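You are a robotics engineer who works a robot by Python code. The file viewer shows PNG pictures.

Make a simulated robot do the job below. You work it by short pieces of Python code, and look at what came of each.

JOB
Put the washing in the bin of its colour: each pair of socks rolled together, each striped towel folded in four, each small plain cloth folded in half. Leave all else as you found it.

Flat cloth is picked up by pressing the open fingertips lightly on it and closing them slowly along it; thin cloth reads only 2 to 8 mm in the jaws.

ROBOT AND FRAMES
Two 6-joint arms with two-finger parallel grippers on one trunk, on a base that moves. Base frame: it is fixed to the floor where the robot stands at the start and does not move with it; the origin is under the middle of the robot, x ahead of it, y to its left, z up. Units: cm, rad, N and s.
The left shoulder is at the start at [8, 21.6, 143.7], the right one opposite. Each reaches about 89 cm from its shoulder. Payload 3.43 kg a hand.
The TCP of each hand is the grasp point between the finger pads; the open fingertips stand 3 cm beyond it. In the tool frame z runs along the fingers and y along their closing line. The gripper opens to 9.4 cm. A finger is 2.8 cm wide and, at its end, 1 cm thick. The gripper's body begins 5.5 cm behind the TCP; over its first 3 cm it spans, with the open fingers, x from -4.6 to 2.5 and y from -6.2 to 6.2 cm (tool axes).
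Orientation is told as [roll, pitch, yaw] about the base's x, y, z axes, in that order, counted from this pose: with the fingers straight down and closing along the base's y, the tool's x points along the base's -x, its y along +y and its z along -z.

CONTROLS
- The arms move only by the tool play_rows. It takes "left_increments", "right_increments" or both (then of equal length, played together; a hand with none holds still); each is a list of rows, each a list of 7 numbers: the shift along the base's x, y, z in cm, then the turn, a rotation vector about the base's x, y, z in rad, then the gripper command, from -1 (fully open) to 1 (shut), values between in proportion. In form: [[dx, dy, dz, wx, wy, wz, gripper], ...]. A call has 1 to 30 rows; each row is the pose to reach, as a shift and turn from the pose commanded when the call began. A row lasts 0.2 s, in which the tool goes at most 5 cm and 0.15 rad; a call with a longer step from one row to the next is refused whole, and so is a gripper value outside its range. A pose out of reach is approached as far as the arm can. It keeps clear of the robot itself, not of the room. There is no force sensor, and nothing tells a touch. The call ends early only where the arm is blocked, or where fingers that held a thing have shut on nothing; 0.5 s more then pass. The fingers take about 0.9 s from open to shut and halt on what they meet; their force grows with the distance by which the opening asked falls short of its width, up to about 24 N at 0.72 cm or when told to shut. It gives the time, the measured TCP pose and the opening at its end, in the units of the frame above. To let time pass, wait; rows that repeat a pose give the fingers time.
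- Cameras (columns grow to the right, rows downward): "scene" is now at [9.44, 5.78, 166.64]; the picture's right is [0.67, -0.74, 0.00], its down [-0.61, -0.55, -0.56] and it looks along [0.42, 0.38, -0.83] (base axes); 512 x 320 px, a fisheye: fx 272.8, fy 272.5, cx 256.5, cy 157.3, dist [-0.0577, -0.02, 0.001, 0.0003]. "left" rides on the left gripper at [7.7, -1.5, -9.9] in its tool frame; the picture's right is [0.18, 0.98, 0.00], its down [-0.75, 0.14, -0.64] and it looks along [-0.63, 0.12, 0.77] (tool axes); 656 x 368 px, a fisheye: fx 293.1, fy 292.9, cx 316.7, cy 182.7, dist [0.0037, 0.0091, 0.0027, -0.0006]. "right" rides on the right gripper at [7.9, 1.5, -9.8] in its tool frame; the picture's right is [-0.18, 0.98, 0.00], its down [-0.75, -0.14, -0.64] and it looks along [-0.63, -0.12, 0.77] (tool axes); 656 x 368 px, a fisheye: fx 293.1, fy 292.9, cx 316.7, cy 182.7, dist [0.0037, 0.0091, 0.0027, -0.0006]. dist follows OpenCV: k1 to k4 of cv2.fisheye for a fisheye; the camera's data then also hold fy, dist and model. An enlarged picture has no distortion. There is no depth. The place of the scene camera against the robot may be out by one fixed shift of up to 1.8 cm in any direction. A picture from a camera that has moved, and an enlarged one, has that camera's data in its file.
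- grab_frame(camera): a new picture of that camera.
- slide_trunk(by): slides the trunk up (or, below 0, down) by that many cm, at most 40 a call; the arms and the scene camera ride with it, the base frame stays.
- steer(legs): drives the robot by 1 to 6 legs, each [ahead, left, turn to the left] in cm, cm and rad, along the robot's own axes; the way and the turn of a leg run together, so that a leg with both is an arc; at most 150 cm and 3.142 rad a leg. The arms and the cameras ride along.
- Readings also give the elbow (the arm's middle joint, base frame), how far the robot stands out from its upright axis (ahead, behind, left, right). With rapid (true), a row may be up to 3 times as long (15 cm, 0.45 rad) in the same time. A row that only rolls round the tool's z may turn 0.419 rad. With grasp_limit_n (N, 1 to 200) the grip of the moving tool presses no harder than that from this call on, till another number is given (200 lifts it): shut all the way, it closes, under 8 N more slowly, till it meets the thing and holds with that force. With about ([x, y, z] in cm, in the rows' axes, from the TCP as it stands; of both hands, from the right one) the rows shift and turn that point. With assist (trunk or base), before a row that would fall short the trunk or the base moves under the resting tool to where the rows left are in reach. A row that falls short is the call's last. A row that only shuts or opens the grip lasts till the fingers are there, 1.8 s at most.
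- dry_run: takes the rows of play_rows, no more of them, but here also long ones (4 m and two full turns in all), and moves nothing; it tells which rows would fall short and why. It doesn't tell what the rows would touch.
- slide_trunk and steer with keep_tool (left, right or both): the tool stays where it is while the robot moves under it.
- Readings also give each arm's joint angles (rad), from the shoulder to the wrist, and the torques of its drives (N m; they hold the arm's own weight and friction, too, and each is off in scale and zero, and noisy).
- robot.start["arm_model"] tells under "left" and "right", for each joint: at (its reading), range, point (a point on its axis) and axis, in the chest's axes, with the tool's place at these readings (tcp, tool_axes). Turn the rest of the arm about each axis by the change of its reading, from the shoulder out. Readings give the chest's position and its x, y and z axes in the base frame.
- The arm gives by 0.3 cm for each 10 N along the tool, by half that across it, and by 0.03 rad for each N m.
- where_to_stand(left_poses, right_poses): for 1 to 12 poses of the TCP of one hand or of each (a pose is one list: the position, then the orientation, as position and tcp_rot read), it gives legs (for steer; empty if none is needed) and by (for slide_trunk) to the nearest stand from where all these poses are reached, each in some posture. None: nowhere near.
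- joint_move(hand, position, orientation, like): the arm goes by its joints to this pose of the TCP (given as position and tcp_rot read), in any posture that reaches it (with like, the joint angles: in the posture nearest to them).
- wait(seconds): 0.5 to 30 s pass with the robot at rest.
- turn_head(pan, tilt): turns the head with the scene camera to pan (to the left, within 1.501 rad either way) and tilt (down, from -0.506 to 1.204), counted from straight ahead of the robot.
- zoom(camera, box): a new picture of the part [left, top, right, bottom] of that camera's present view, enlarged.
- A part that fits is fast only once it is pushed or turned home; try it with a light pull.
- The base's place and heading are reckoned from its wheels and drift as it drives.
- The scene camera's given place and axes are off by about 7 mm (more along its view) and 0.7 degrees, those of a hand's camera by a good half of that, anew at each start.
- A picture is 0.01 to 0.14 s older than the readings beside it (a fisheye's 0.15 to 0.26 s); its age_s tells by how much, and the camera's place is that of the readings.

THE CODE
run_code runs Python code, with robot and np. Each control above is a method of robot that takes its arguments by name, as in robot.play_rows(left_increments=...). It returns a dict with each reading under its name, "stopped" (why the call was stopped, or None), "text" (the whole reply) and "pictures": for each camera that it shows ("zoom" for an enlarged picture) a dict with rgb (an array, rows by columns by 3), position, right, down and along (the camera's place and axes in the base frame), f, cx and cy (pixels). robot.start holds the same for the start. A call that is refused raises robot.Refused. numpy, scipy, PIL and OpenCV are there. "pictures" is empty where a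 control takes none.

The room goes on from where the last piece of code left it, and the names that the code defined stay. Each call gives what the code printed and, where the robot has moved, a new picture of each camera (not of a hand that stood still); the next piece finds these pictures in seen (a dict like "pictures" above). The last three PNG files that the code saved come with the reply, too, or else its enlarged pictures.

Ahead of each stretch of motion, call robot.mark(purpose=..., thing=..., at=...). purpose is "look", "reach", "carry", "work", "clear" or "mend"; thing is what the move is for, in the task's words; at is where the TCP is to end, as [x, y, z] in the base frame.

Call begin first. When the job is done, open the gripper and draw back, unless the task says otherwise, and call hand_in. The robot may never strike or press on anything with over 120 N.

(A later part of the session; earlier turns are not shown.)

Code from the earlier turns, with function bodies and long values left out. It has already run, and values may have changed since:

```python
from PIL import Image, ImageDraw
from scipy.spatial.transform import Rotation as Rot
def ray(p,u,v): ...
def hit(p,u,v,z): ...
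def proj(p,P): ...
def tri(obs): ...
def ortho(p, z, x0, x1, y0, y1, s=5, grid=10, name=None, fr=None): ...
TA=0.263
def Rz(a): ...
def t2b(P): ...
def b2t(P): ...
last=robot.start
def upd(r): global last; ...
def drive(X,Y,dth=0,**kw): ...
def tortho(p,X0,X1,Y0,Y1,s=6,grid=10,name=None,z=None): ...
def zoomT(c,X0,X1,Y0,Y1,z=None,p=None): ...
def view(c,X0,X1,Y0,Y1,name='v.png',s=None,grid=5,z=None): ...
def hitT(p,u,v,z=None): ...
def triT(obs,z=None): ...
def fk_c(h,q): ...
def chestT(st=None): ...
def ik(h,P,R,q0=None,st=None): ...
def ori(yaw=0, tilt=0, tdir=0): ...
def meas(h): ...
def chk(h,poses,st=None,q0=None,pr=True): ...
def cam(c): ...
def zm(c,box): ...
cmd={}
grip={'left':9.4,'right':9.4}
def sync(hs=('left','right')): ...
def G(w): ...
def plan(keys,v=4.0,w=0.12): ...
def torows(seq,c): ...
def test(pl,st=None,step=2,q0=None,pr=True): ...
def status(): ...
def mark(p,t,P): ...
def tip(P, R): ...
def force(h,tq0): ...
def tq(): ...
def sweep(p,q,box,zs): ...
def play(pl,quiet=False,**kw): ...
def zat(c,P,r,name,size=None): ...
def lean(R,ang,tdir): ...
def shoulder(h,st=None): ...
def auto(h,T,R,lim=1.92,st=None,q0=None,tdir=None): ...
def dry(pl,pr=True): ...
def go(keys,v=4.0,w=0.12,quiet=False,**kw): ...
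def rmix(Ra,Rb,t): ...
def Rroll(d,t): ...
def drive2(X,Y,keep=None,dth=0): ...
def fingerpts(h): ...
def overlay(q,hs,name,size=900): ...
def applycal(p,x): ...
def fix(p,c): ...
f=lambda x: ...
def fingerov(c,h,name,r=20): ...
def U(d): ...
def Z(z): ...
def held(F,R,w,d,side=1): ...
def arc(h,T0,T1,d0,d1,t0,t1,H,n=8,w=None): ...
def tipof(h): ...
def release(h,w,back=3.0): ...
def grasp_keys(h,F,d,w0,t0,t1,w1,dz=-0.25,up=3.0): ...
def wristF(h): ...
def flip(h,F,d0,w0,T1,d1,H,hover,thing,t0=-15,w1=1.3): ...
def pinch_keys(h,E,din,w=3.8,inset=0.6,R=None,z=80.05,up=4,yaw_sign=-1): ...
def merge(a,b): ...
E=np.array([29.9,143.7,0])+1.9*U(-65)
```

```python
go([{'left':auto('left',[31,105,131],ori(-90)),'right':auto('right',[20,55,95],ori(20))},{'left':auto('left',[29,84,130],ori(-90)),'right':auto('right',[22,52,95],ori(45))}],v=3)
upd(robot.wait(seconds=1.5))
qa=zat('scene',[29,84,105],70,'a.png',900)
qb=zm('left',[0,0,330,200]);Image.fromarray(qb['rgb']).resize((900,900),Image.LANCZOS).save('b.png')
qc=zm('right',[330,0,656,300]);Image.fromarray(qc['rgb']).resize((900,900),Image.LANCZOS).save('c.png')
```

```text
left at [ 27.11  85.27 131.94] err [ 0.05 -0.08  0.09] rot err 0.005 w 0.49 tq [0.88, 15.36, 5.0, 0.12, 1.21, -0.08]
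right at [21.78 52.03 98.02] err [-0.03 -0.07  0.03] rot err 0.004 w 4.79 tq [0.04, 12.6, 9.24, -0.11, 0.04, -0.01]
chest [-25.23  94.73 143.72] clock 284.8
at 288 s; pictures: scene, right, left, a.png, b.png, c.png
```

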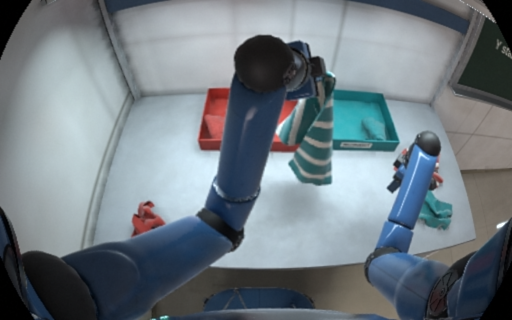

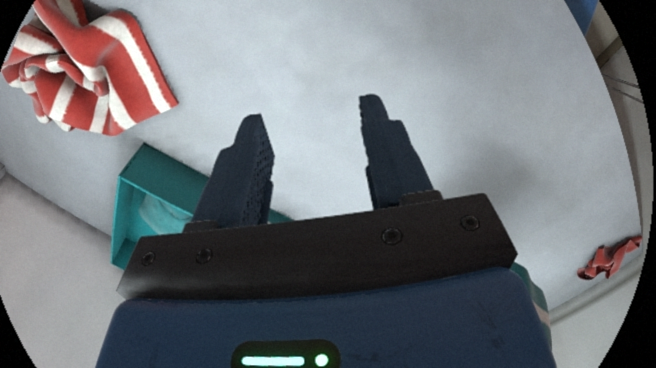

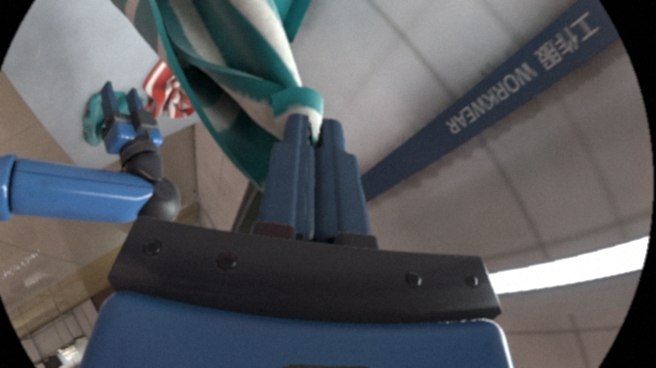

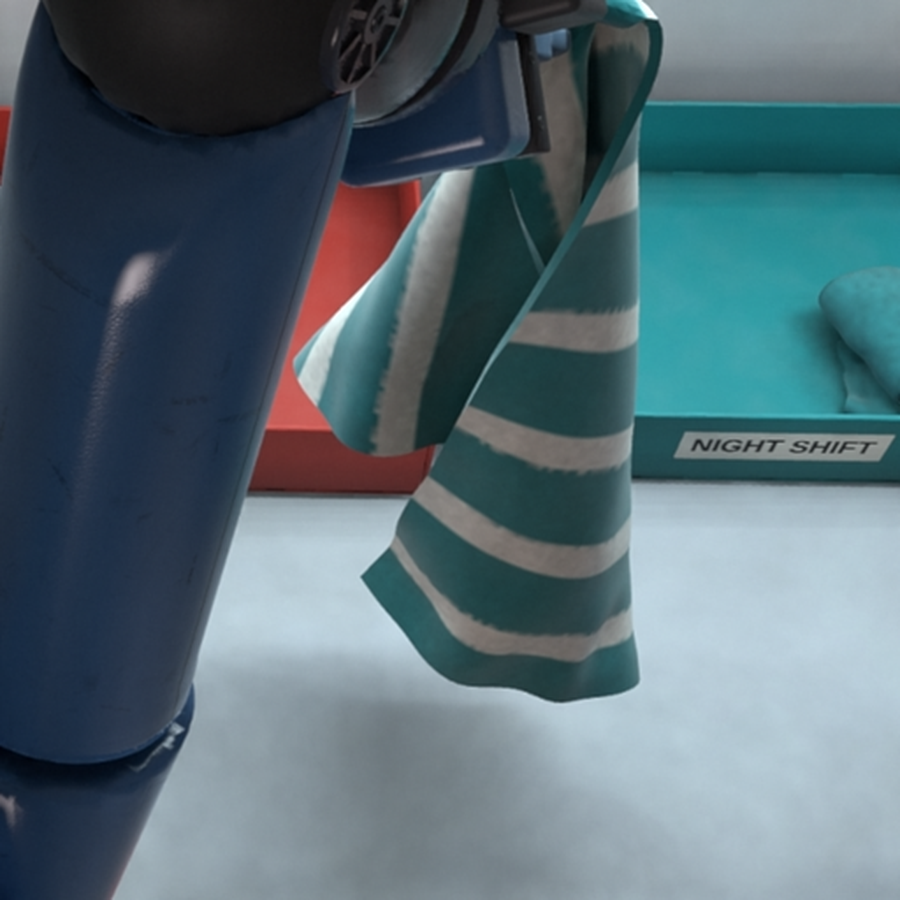

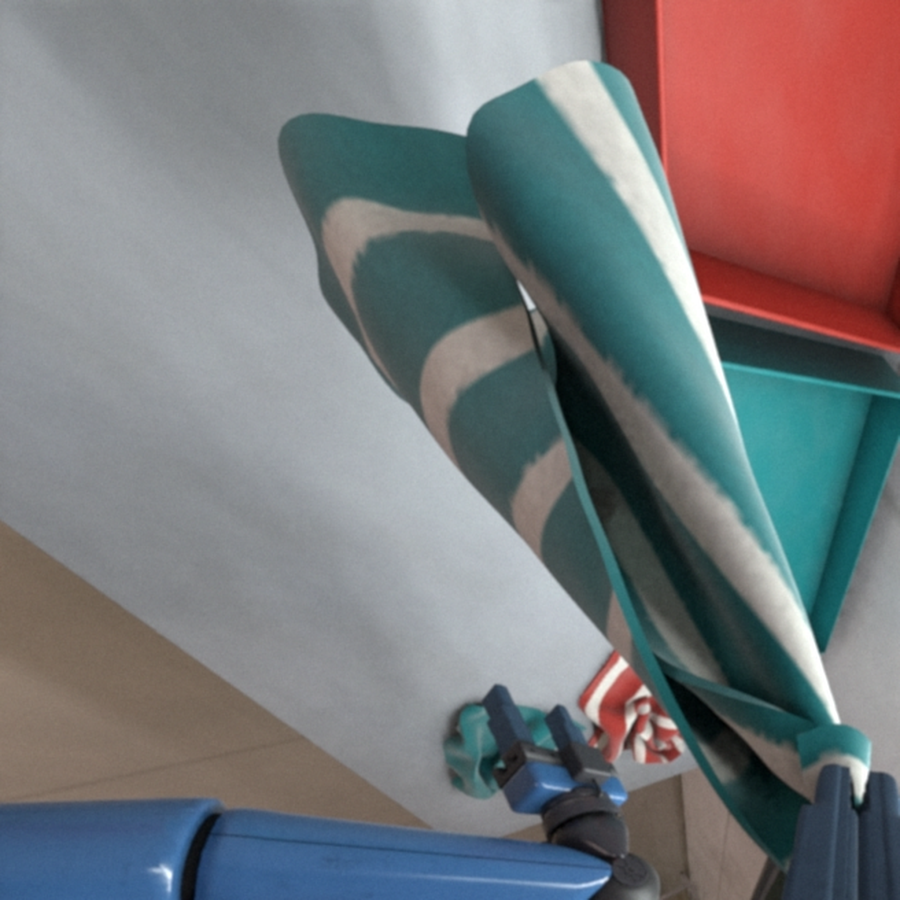

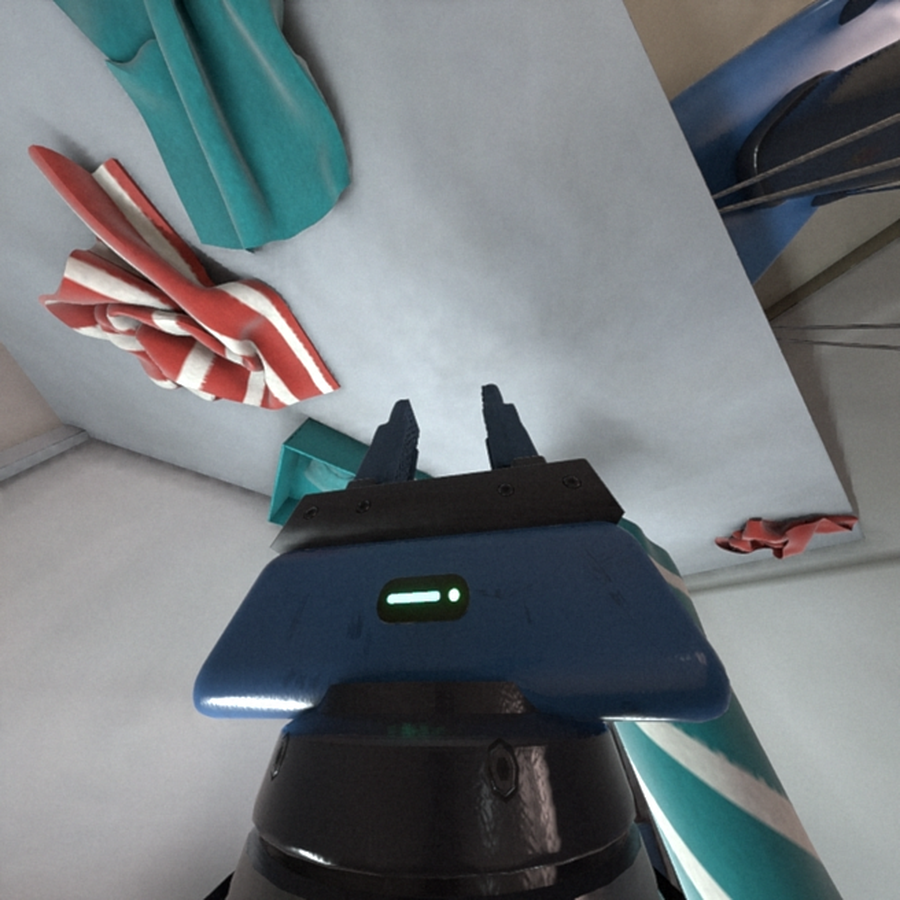

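```python
def px(q,u,v,size=900):
    k=q['rgb'].shape[0]/size;return (q,(u+.5)*k-.5,(v+.5)*k-.5)
def match(qa,uv,qb,poly,sa=900,sb=900):
    best=None;poly=np.array(poly,float)
    for i in range(len(poly)-1):
        for t in np.linspace(0,1,25):
            p=poly[i]*(1-t)+poly[i+1]*t;X,r=tri([px(qa,*uv,sa),px(qb,*p,sb)])
            if best is None or r[0]<best[0]: best=(r[0],b2t(X),p)
    return best
edge=[(790,865),(720,770),(640,630),(590,510),(548,385),(530,300)]
for uv in [(585,215),(520,325),(463,412),(420,487),(393,540),(362,576)]: print(uv,match(qa,uv,qb,edge))
rim=[(322,290),(300,210),(280,140),(300,115),(380,122),(465,135)]
for uv in [(460,685),(570,700),(638,685)]: print(uv,match(qa,uv,qb,rim))
print(cmd['left'][1])
```

```text
(585, 215) (np.float64(0.0192150094466361), array([ 26.62,  80.87, 123.91]), array([703.33, 740.83]))
(520, 325) (np.float64(0.0018941756313607021), array([ 26.73,  82.04, 117.71]), array([629.58, 605.  ]))
(463, 412) (np.float64(0.022388539997167483), array([ 27.88,  83.04, 110.5 ]), array([570.75, 452.71]))
(420, 487) (np.float64(0.04089931902845923), array([ 30.34,  83.46, 101.02]), array([530., 300.]))
(393, 540) (np.float64(1.3927730525200084), array([30.42, 83.37, 97.65]), array([530., 300.]))
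(362, 576) (np.float64(2.596849715750205), array([29.61, 84.18, 97.24]), array([530., 300.]))
(460, 685) (np.float64(0.01213155212180112), array([23.7 , 80.88, 92.65]), array([307.33, 236.67]))
(570, 700) (np.float64(1.6481855841181934), array([23.84, 76.01, 89.09]), array([322., 290.]))
(638, 685) (np.float64(3.4153869521250058), array([24.02, 74.25, 89.49]), array([322., 290.]))
[[ 0.18  0.74  0.65]
 [ 0.87  0.18 -0.45]
 [-0.45  0.65 -0.62]]
at 288 s; pictures: none, as the robot has not moved
```

```python
def aim(az,tilt,roll=0):
    """fingers point to azimuth az (deg), tilt from straight down; roll 0 = camera on the upper side, positive about the tool's z"""
    z=np.sin(np.radians(tilt))*U(az)-np.cos(np.radians(tilt))*np.array([0,0,1.]);x=np.cos(np.radians(tilt))*U(az)+np.sin(np.radians(tilt))*np.array([0,0,1.])
    R=np.array([x,np.cross(z,x),z]).T;return R@Rz(np.radians(roll))
for az in (0,10,20):
  for rl in (0,-15,-30):
    R=aim(az,58,rl);print(az,rl,ik('left',tip([36,102,132],R),R,[-0.4,0.5,0,2,0.3,-1.7,-2.6]))
print(last['left_joint angles'])
```

```text
0 0 (array([-0.41,  0.58,  0.  ,  2.24, -0.35, -1.83, -3.  ]), np.float64(0.3247422209050447))
0 -15 (array([-0.41,  0.58,  0.  ,  2.25, -0.35, -1.83, -2.75]), np.float64(4.3805123122401856e-08))
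0 -30 (array([-0.41,  0.58,  0.  ,  2.25, -0.35, -1.83, -2.49]), np.float64(1.0667326147972134e-11))
10 0 (array([-0.49,  0.6 ,  0.  ,  2.18, -0.57, -1.84, -2.92]), np.float64(2.1815118825802673e-05))
10 -15 (array([-0.49,  0.6 ,  0.  ,  2.18, -0.57, -1.84, -2.66]), np.float64(2.1088916915335604e-10))
10 -30 (array([-0.49,  0.6 ,  0.  ,  2.18, -0.57, -1.84, -2.39]), np.float64(2.0288962457487592e-10))
20 0 (array([-0.55,  0.64,  0.  ,  2.1 , -0.76, -1.85, -2.81]), np.float64(1.6545288964162212e-06))
20 -15 (array([-0.55,  0.64,  0.  ,  2.1 , -0.76, -1.85, -2.55]), np.float64(9.738805519577092e-09))
20 -30 (array([-0.55,  0.64,  0.  ,  2.1 , -0.76, -1.85, -2.29]), np.float64(2.9529659804205614e-06))
[-0.611, 0.6, 0.0, 2.19, 0.002, -1.878, -0.963]
at 288 s; pictures: none, as the robot has not moved
```

```python
R=aim(15,56,0)
mark('work','teal striped towel',[34,100,134])
go([{'left':(tip([35,101,132],R),R)}],w=0.14)
upd(robot.wait(seconds=2))
qa=zat('scene',[30,100,110],70,'a.png',900)
qb=zm('left',[0,0,656,368]);Image.fromarray(qb['rgb']).resize((900,900),Image.LANCZOS).save('b.png')
```

```text
left hand would fall short: row 3, 4, 5, 6, 7, 8, 9, 10, 11, 12, 13 (row 3: joint 5 at its end (1 is at the shoulder); short by 0.7 cm and 0.07 rad; another posture of the arm reaches the last pose; with assist the robot looks for a place from which the rows are in reach)
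left 13 rows; short: [(2, 0.8), (4, 2.0), (6, 2.3), (8, 1.5)] 
   min [-0.6   0.63  2.11 -0.68 -2.01 -2.87] max [-0.55  0.68  2.18 -0.03 -1.9  -1.1 ]
Traceback (most recent call last):
  File "code82", line 4, in <module>
    go([{'left':(tip([35,101,132],R),R)}],w=0.14)
    ~~^^^^^^^^^^^^^^^^^^^^^^^^^^^^^^^^^^^^^^^^^^^
  File "code35", line 6, in go
    print(r['text']);test(pl);raise Exception('not played')
                              ^^^^^^^^^^^^^^^^^^^^^^^^^^^^^
Exception: not played
at 288 s; pictures: scene
```

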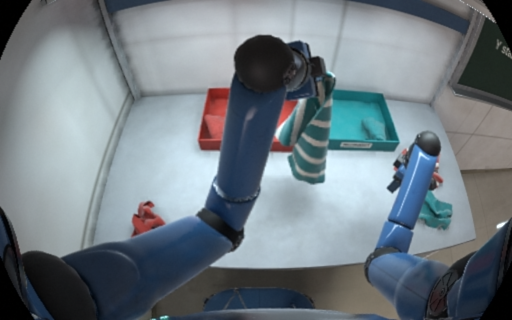

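```python
def fkT(h,q):
    c,C=chestT();p,r,_=fk_c(h,q);return c+C@p,C@r
def jkeys(h,P,R,w=None,n=5,frm=None,q1=None):
    frm=cmd[h] if frm is None else frm
    qa_,e=ik(h,frm[0],frm[1]);qb_,e2=ik(h,P,R,qa_ if q1 is None else q1)
    if e2>0.05: print('jkeys: target off by',e2,qb_)
    ks=[];g0=grip[h]
    for i in range(1,n):
        p,r=fkT(h,qa_+(qb_-qa_)*i/n);ks.append({h:(p,Rot.from_matrix(r).as_matrix(),None if w is None else g0+(w-g0)*i/n)})
    return ks+[{h:(P,R,w)}]
go(jkeys('left',tip([35,101,132],R),R,q1=[-0.4,0.5,0,2,-0.5,-1.7,-2.6]),w=0.14)
upd(robot.wait(seconds=2))
qa=zat('scene',[30,100,110],70,'a.png',900)
qb=zm('left',[0,0,656,368]);Image.fromarray(qb['rgb']).resize((900,900),Image.LANCZOS).save('b.png')
```

```text
left at [ 32.64 100.34 133.77] err [ 0.04 -0.02  0.09] rot err 0.004 w 0.32 tq [0.18, 15.74, 4.73, -0.22, 1.13, -0.07]
right at [21.8  52.06 98.  ] err [-0.01 -0.04  0.01] rot err 0.005 w 4.79 tq [0.08, 13.13, 8.77, -0.11, 0.01, -0.05]
chest [-25.23  94.75 143.72] clock 295.3
at 298 s; pictures: scene, left, a.png, b.png
```

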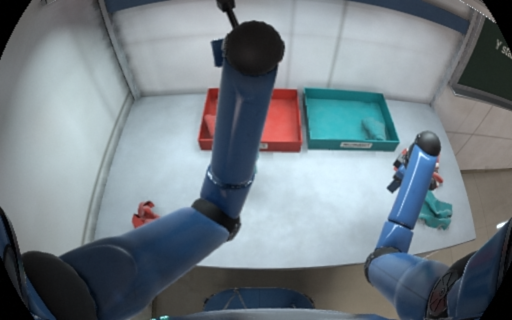

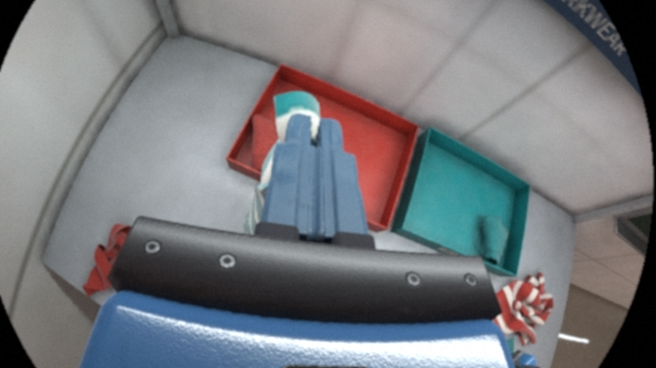

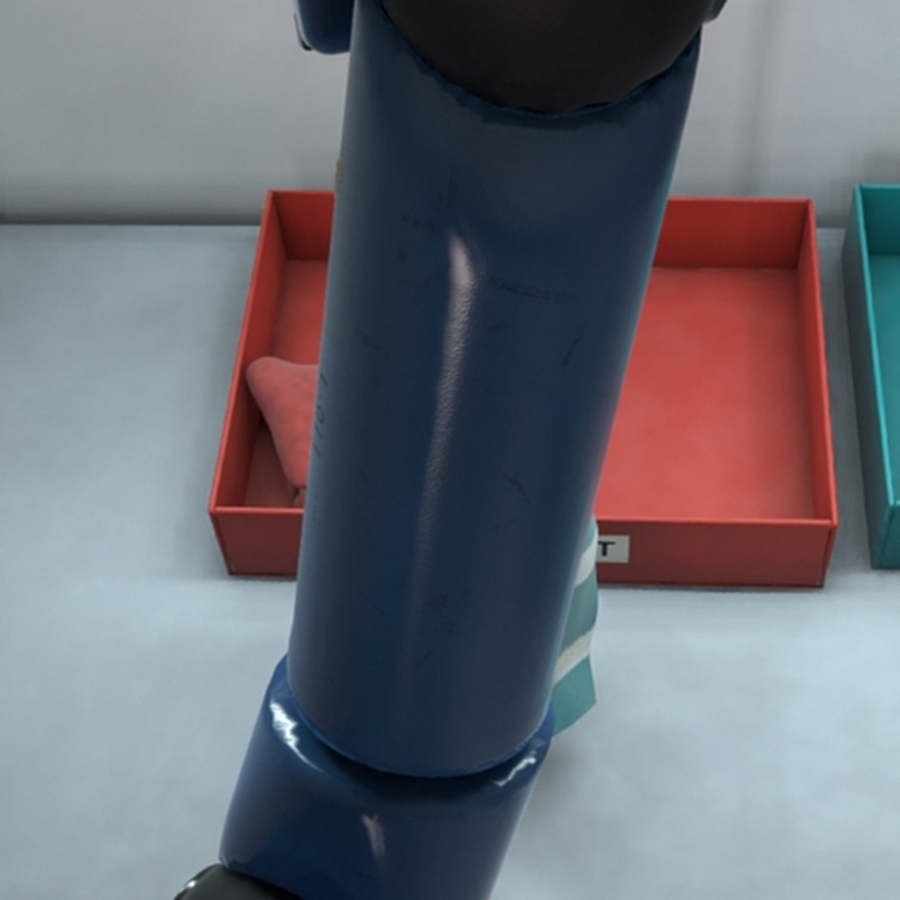

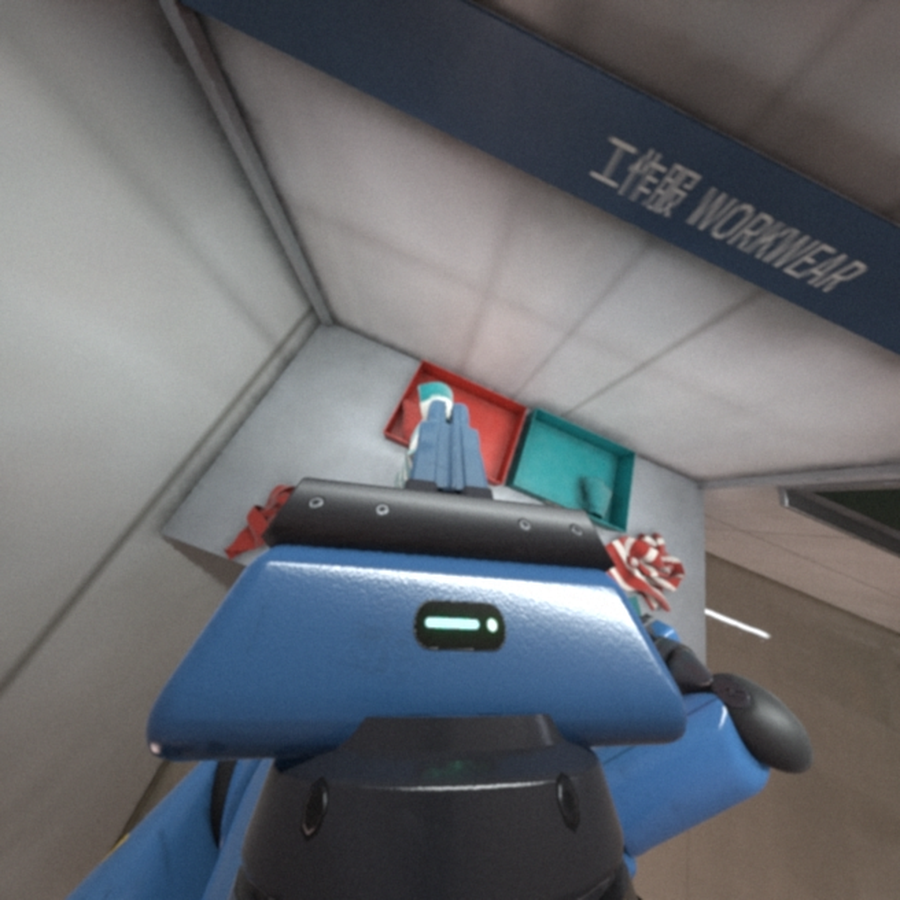

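```python
for z in (86,90,94,98): print(z,b2t(hit(*px(qa,596,700),z)))
def level(az,tilt=85): return aim(az,tilt,180)
for T,az in (([20,82,96],35),([22,84,96],40),([22,80,96],30),([30,95,94],40)):
    R=level(az);print(T,ik('right',tip(T,R),R,[0,0,0,1.5,0,0,0]))
print(last['right_joint angles'])
```

```text
86 [32.19 94.03 86.  ]
90 [29.92 94.09 90.  ]
94 [27.64 94.16 94.  ]
98 [25.37 94.23 98.  ]
[20, 82, 96] (array([ 0.25, -0.42,  0.  ,  1.75, -1.48,  0.86,  1.33]), np.float64(8.528952293402791e-13))
[22, 84, 96] (array([ 0.2 , -0.34,  0.  ,  1.7 , -1.51,  0.89,  1.37]), np.float64(2.9981340838253164e-08))
[22, 80, 96] (array([ 0.26, -0.39,  0.  ,  1.74, -1.46,  0.78,  1.33]), np.float64(8.677972202073085e-07))
[30, 95, 94] (array([-0.22, -0.1 ,  0.  ,  1.43, -1.29,  0.49,  1.21]), np.float64(4.9455635391007195e-14))
[0.501, 0.241, 0.0, 1.733, 0.005, -1.902, -1.281]
at 298 s; pictures: none, as the robot has not moved
```

```python
R=level(40,72);T=[23,83,94]
mark('reach','teal striped towel',[28,92,94])
go(jkeys('right',tip(T,R),R,w=6.5,q1=[0.2,-0.3,0,1.8,1.2,-0.9,-1.6]),w=0.14)
qc=zm('right',[0,0,656,368]);Image.fromarray(qc['rgb']).resize((900,900),Image.LANCZOS).save('b.png')
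qa=zat('scene',[30,97,95],40,'a.png',900)
```

```text
left at [ 32.55 100.36 133.81] err [-0.05  0.    0.13] rot err 0.003 w 0.32 tq [0.42, 16.0, 4.57, -0.26, 1.13, -0.11]
right at [20.71 81.16 95.  ] err [-0.1  -0.01  0.07] rot err 0.012 w 6.48 tq [0.59, 4.25, 9.32, 1.09, 0.04, -0.08]
chest [-25.32  94.77 143.72] clock 301.1
at 302 s; pictures: scene, right, b.png, a.png
```

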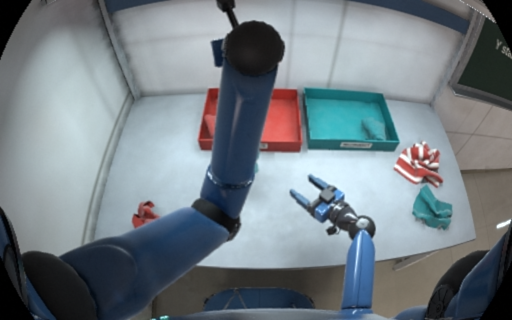

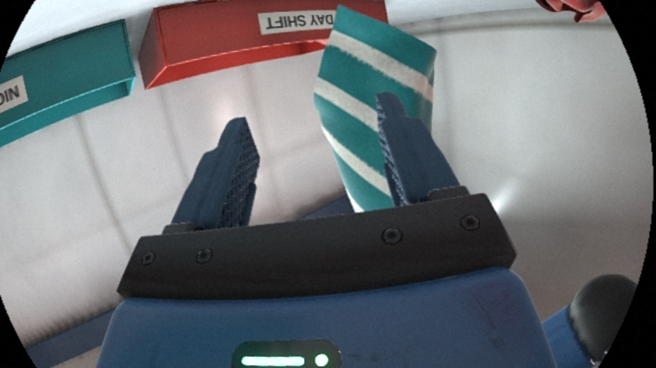

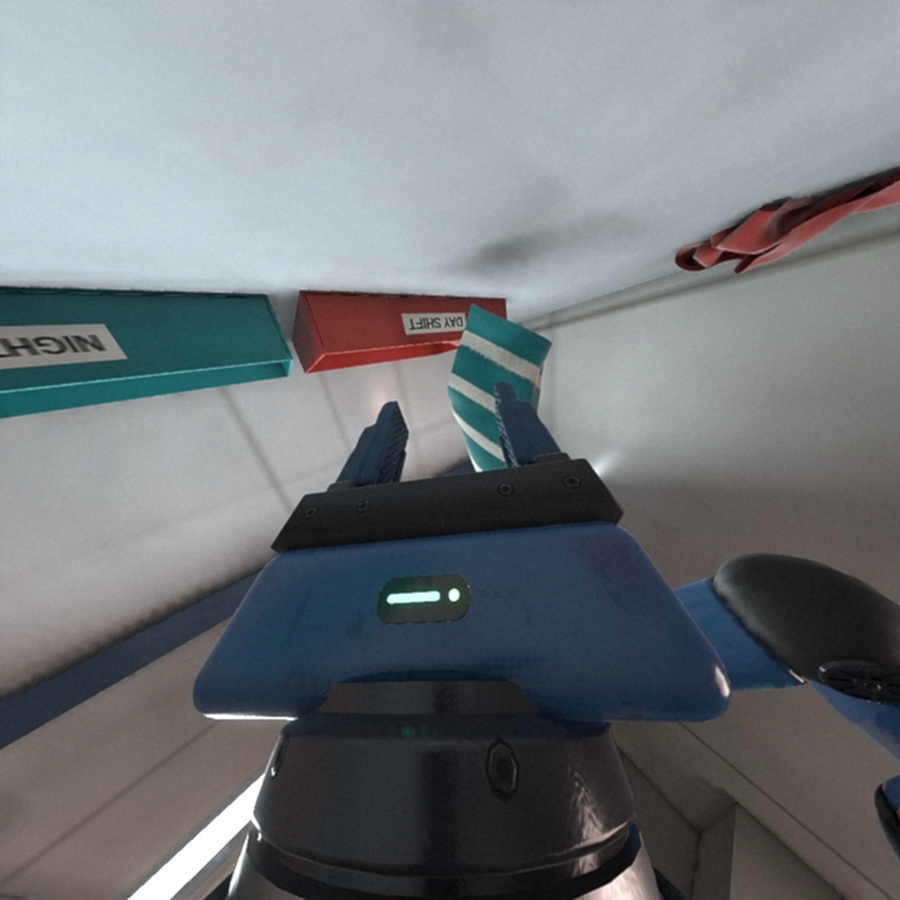

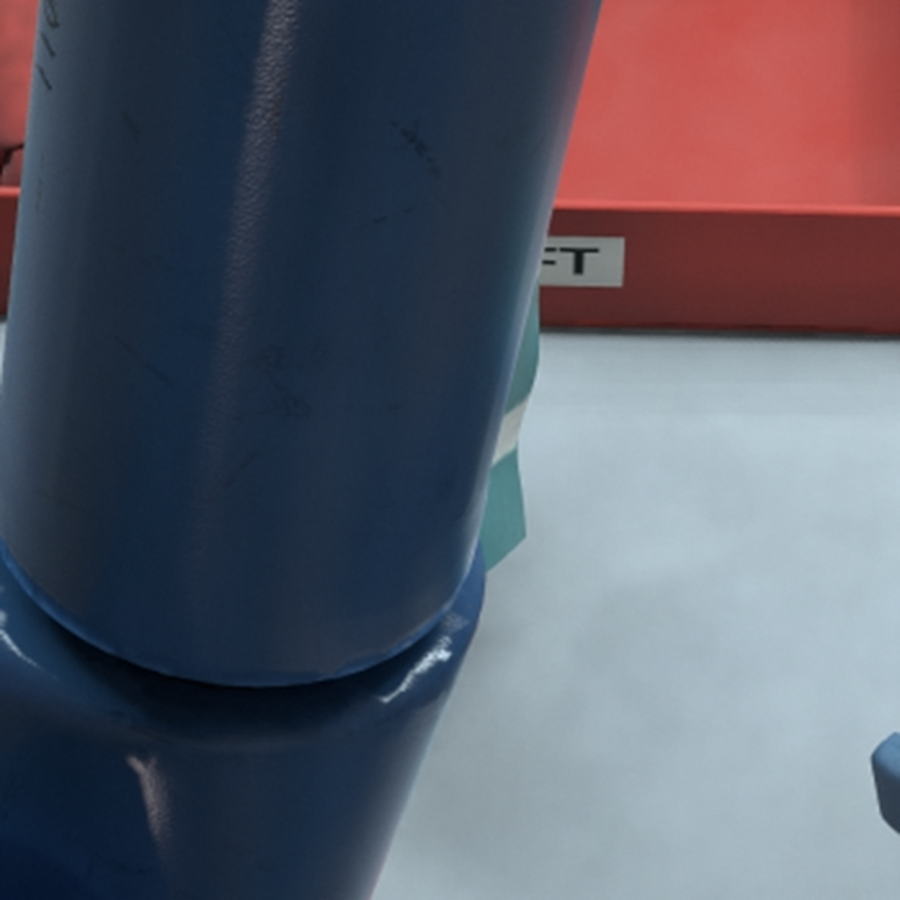

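```python
qc=zm('right',[270,0,490,220]);Image.fromarray(qc['rgb']).resize((900,900),Image.LANCZOS).rotate(180).save('b.png')
qa=zat('scene',[30,97,95],40,'a.png',900)
qw=zm('right',[0,0,656,368])
print(tri([px(qa,526,537),px(qw,472,305)]),b2t(tri([px(qa,526,537),px(qw,472,305)])[0]), b2t(qw['position']))
o=b2t(qw['position']);dd=Rz(-TA)@ray(*px(qw,551,342))
for L in (20,25,30,35): print(o+L*dd)
```

```text
(array([ 46.66, 111.54,  85.11]), array([0.18, 0.18])) [32.77 95.3  85.11] [10.83 74.67 91.11]
[20.78 92.01 90.83]
[23.27 96.35 90.76]
[ 25.76 100.69  90.7 ]
[ 28.25 105.02  90.63]
at 302 s; pictures: b.png, a.png
```

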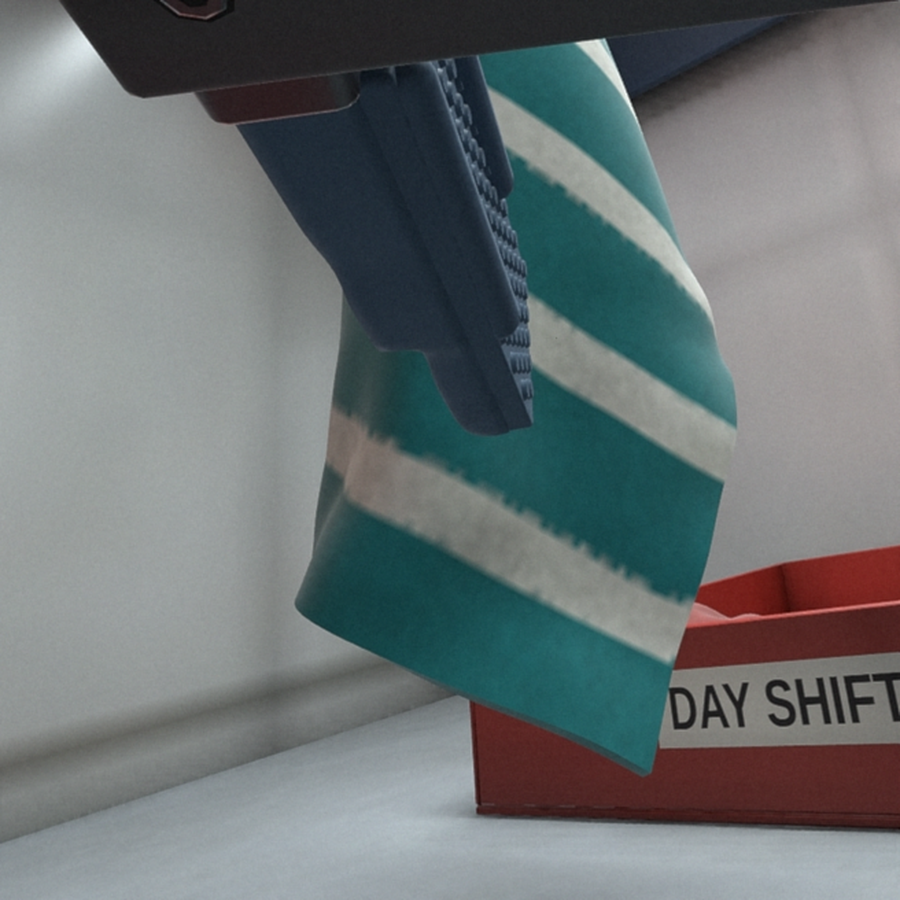

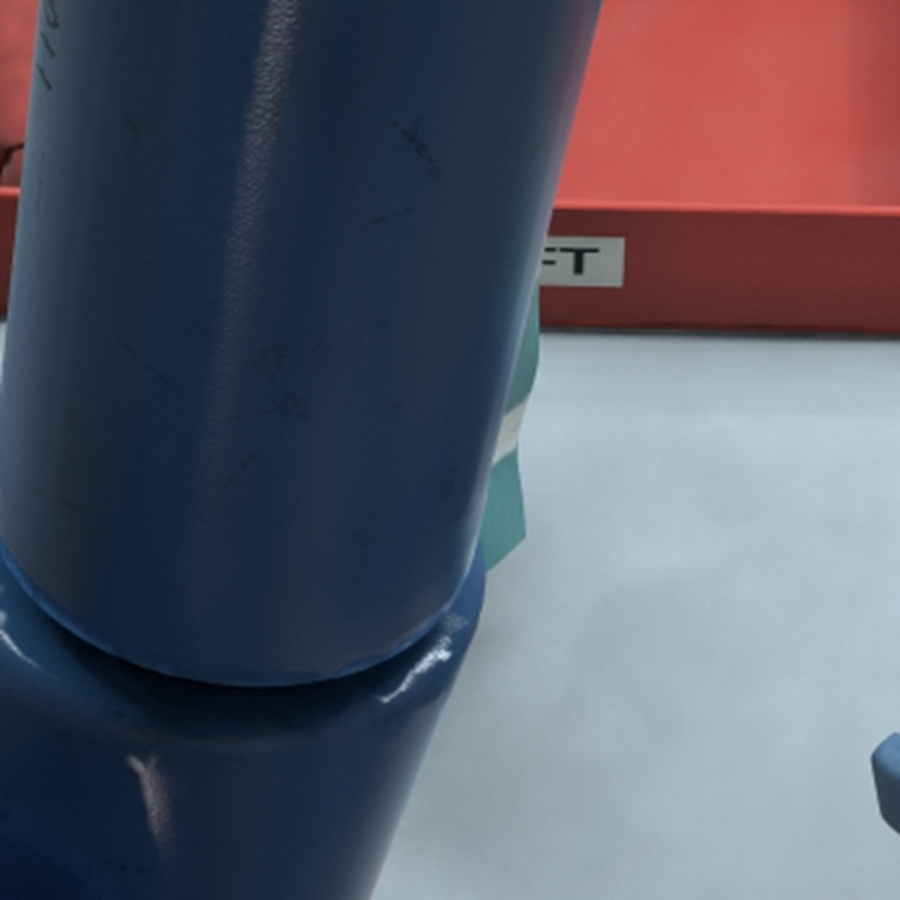

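```python
R1=aim(10,48,0);R2=aim(5,36,-10)
mark('work','teal striped towel',[35,116,113])
Pr,Rr=auto('right',[26,82,91],ori(10))
ks=merge([{'left':(tip([35.5,103,126],R1),R1)},{'left':(tip([36,108,119],R1),R1)},{'left':(tip([36,113,114],R2),R2)},{'left':(tip([36,118,110],R2),R2)}],
   jkeys('right',Pr,Rr,w=4.2,n=4,q1=[0,0.2,0,1.7,0,-1.8,0]))
go(ks,v=3,w=0.14)
q=view('scene',12,46,80,125,'a.png',grid=2,z=80.3)
q=view('right',16,46,80,115,'b.png',grid=2,z=80.3)
```

```text
left at [ 34.25 117.84 112.53] err [ 0.01 -0.01  0.1 ] rot err 0.008 w 0.31 tq [0.46, 13.44, 6.96, -0.02, 0.74, -0.05]
right at [25.96 81.92 94.09] err [-0.04 -0.08  0.09] rot err 0.010 w 4.18 tq [0.31, 12.8, 8.88, 0.01, 0.04, -0.11]
chest [-25.26  94.72 143.72] clock 304.8
at 306 s; pictures: scene, right, left, a.png, b.png
```

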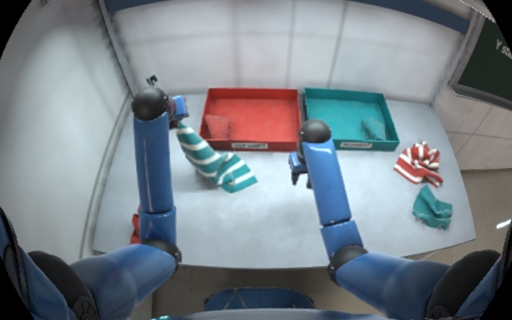

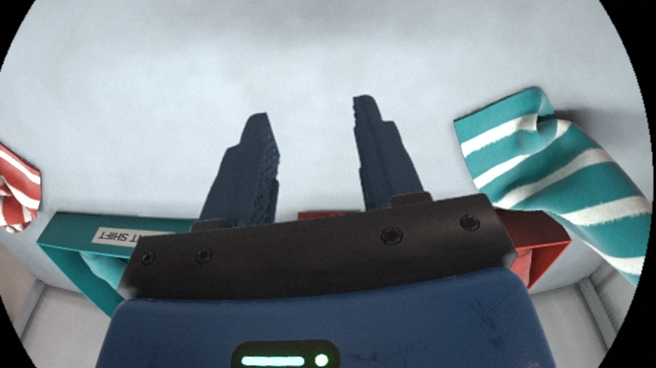

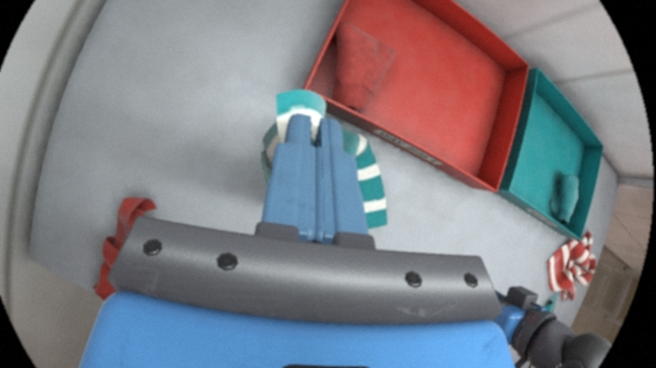

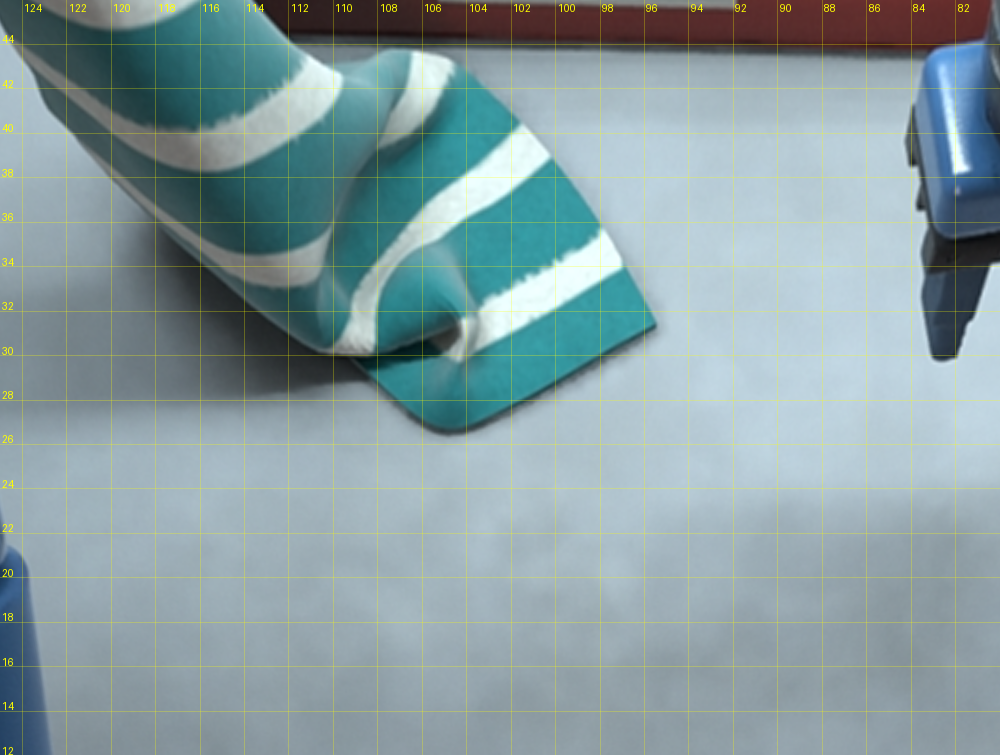

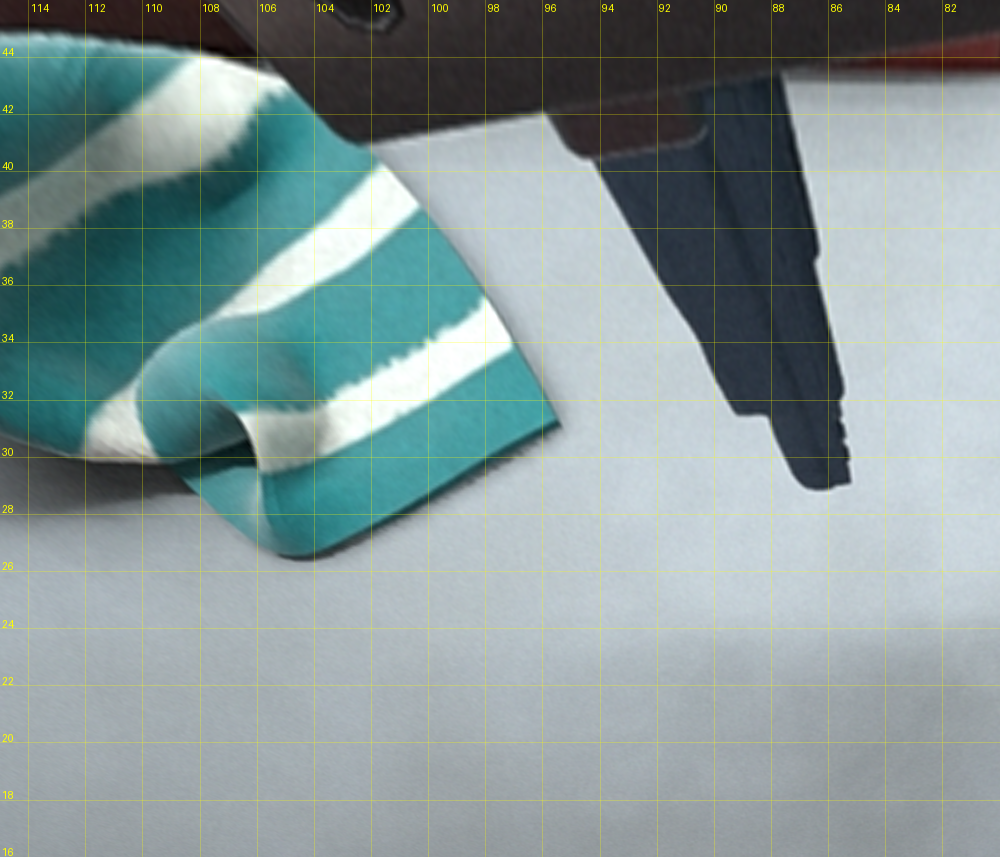

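```python
E=np.array([31.3,95.5,0])+1.9*U(32)
mark('reach','teal striped towel',E+2.5*U(122)+Z(83))
go(pinch_keys('right',E,122,z=80.1),quiet=True);print('held',last['right_grip_width'])
mark('work','teal striped towel',[30,74,110])
PL,RL=auto('left',[31,115.5,109],ori(-90));PR,RR=auto('right',[31,74.5,109],ori(70))
kl=jkeys('left',PL,RL,n=4)
kr=[{'right':auto('right',[31,95,88],ori(35))},{'right':auto('right',[31,89,97],ori(45))},{'right':auto('right',[31,81,105],ori(58))},{'right':(PR,RR)}]
go(merge(kl,kr),v=3,w=0.13)
upd(robot.wait(seconds=1.5))
qa=zat('scene',[31,95,98],75,'a.png',900)
qb=zm('left',[0,0,656,368]);Image.fromarray(qb['rgb']).resize((900,900),Image.LANCZOS).save('b.png')
```

```text
held 0.32
left at [ 29.71 115.47 111.83] err [ 0.03 -0.06  0.13] rot err 0.003 w 0.31 tq [1.04, 12.14, 6.2, -0.05, 0.62, 0.02]
right at [ 29.58  74.38 111.69] err [-0.01 -0.09  0.04] rot err 0.004 w 0.28 tq [0.59, 13.16, 7.9, -0.24, 0.65, -0.09]
chest [-25.27  94.7  143.72] clock 314.2
at 316 s; pictures: scene, right, left, a.png, b.png
```

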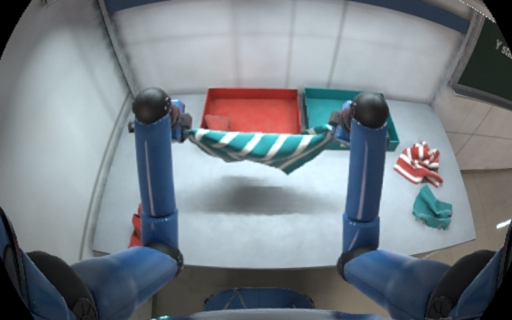

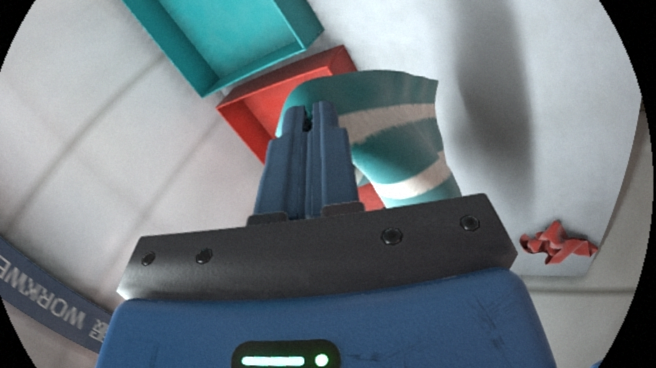

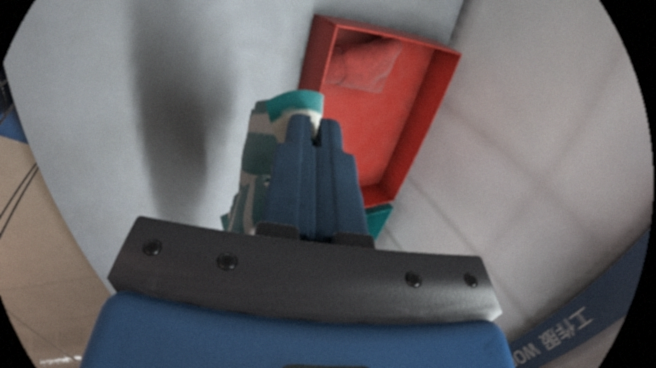

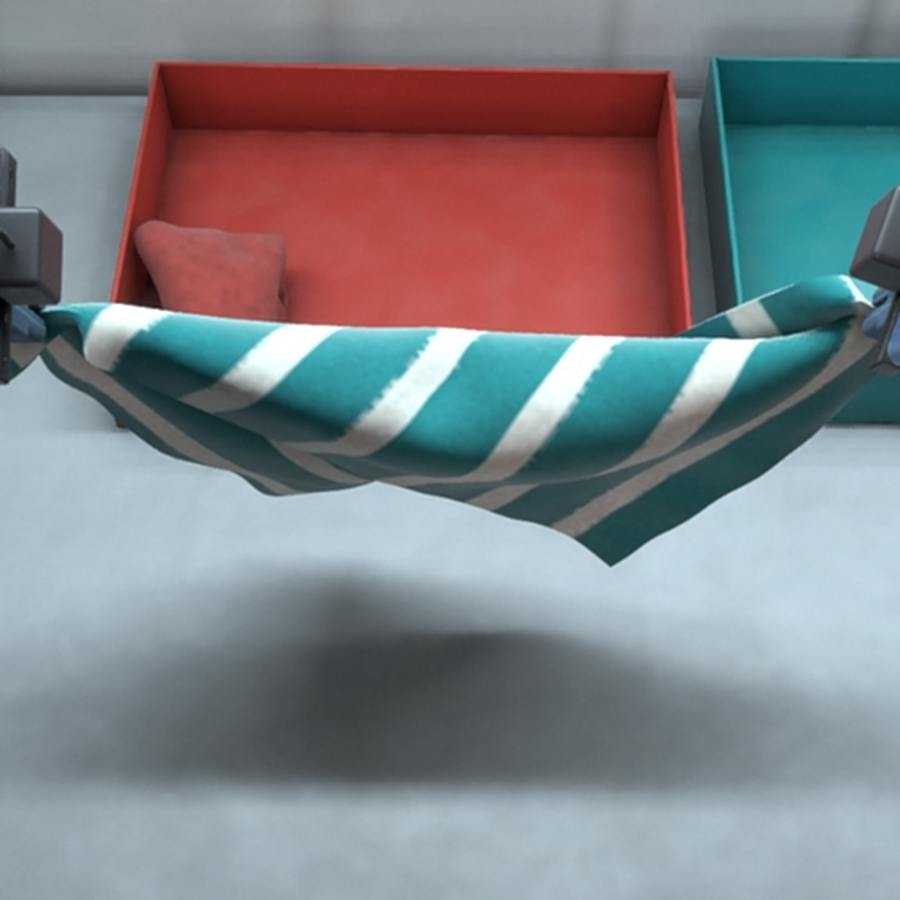

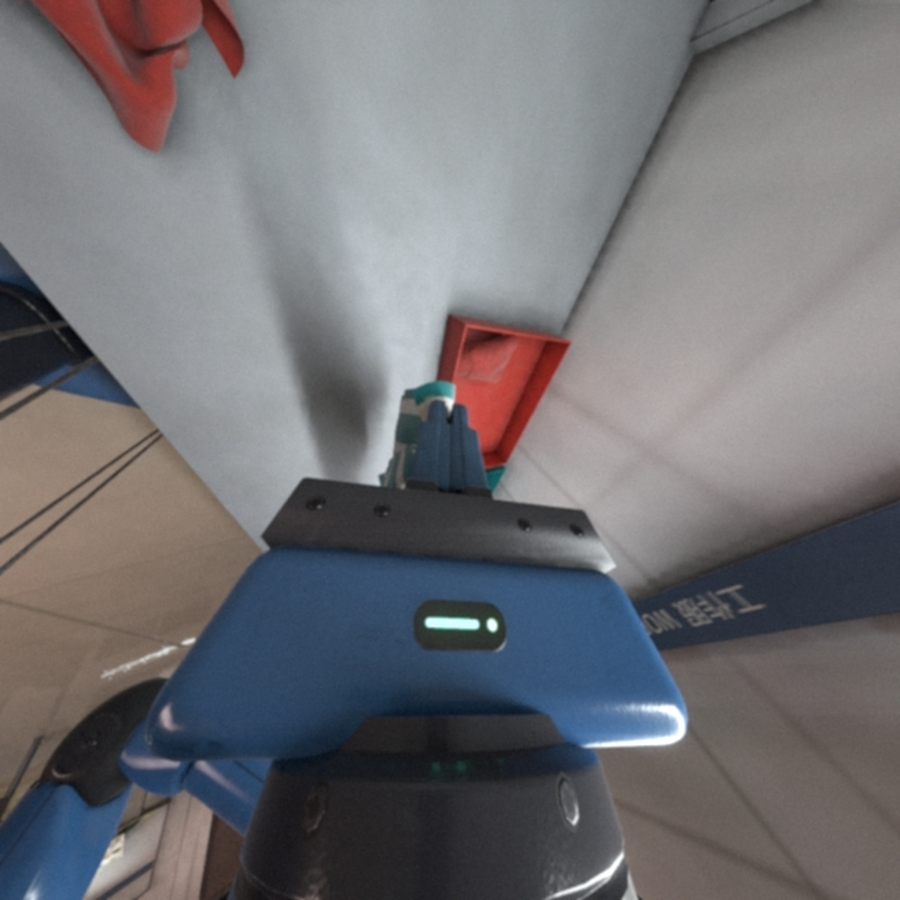

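```python
qc=zm('right',[330,0,656,300])
p=cam('right');Bp=b2t(tri([px(qa,611,566),(p,438,80)])[0]);print('B',Bp)
mark('work','teal striped towel',[14,74.5,85])
def both(x,z,yl,yr,al=-90,ar=90,w=None): return {'left':auto('left',[x,yl,z],ori(al))+(w,),'right':auto('right',[x,yr,z],ori(ar))+(w,)}
zt=109-(Bp[2]-80)
go([both(32,zt+1,115.5,74.5,ar=70),both(26,zt-7,115.5,74.5,ar=70),both(19,zt-14,115.5,74.5,ar=70),both(14,82.5,115.5,74.5,ar=70)],v=3)
mark('reach','teal striped towel',[26,76,93])
go([{'right':(None,None,4.2),'n':3},{'n':1},{'right':auto('right',[14.5,72.5,88],ori(72))},{'right':auto('right',[28,74,90],ori(110))}],w=0.14)
q=view('scene',2,46,66,125,'a.png',grid=2,z=80.3)
```

```text
B [30.52 85.58 86.78]
left at [ 14.07 115.54  85.58] err [0.07 0.04 0.08] rot err 0.007 w 0.31 tq [0.63, 6.63, 6.87, 0.0, -0.2, -0.05]
right at [14.05 74.49 85.5 ] err [ 0.05 -0.01  0.  ] rot err 0.006 w 0.28 tq [0.11, 6.83, 9.06, -0.14, -0.31, -0.08]
chest [-25.18  94.76 143.72] clock 318.6
left at [ 14.01 115.54  85.64] err [0.01 0.04 0.14] rot err 0.007 w 0.31 tq [0.42, 6.41, 7.11, -0.01, -0.02, -0.04]
right at [27.98 74.   93.02] err [-0.02  0.    0.02] rot err 0.005 w 4.17 tq [0.32, 13.44, 9.33, -0.08, 0.08, -0.01]
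chest [-25.32  94.75 143.72] clock 322.4
at 322 s; pictures: scene, right, left, a.png
```

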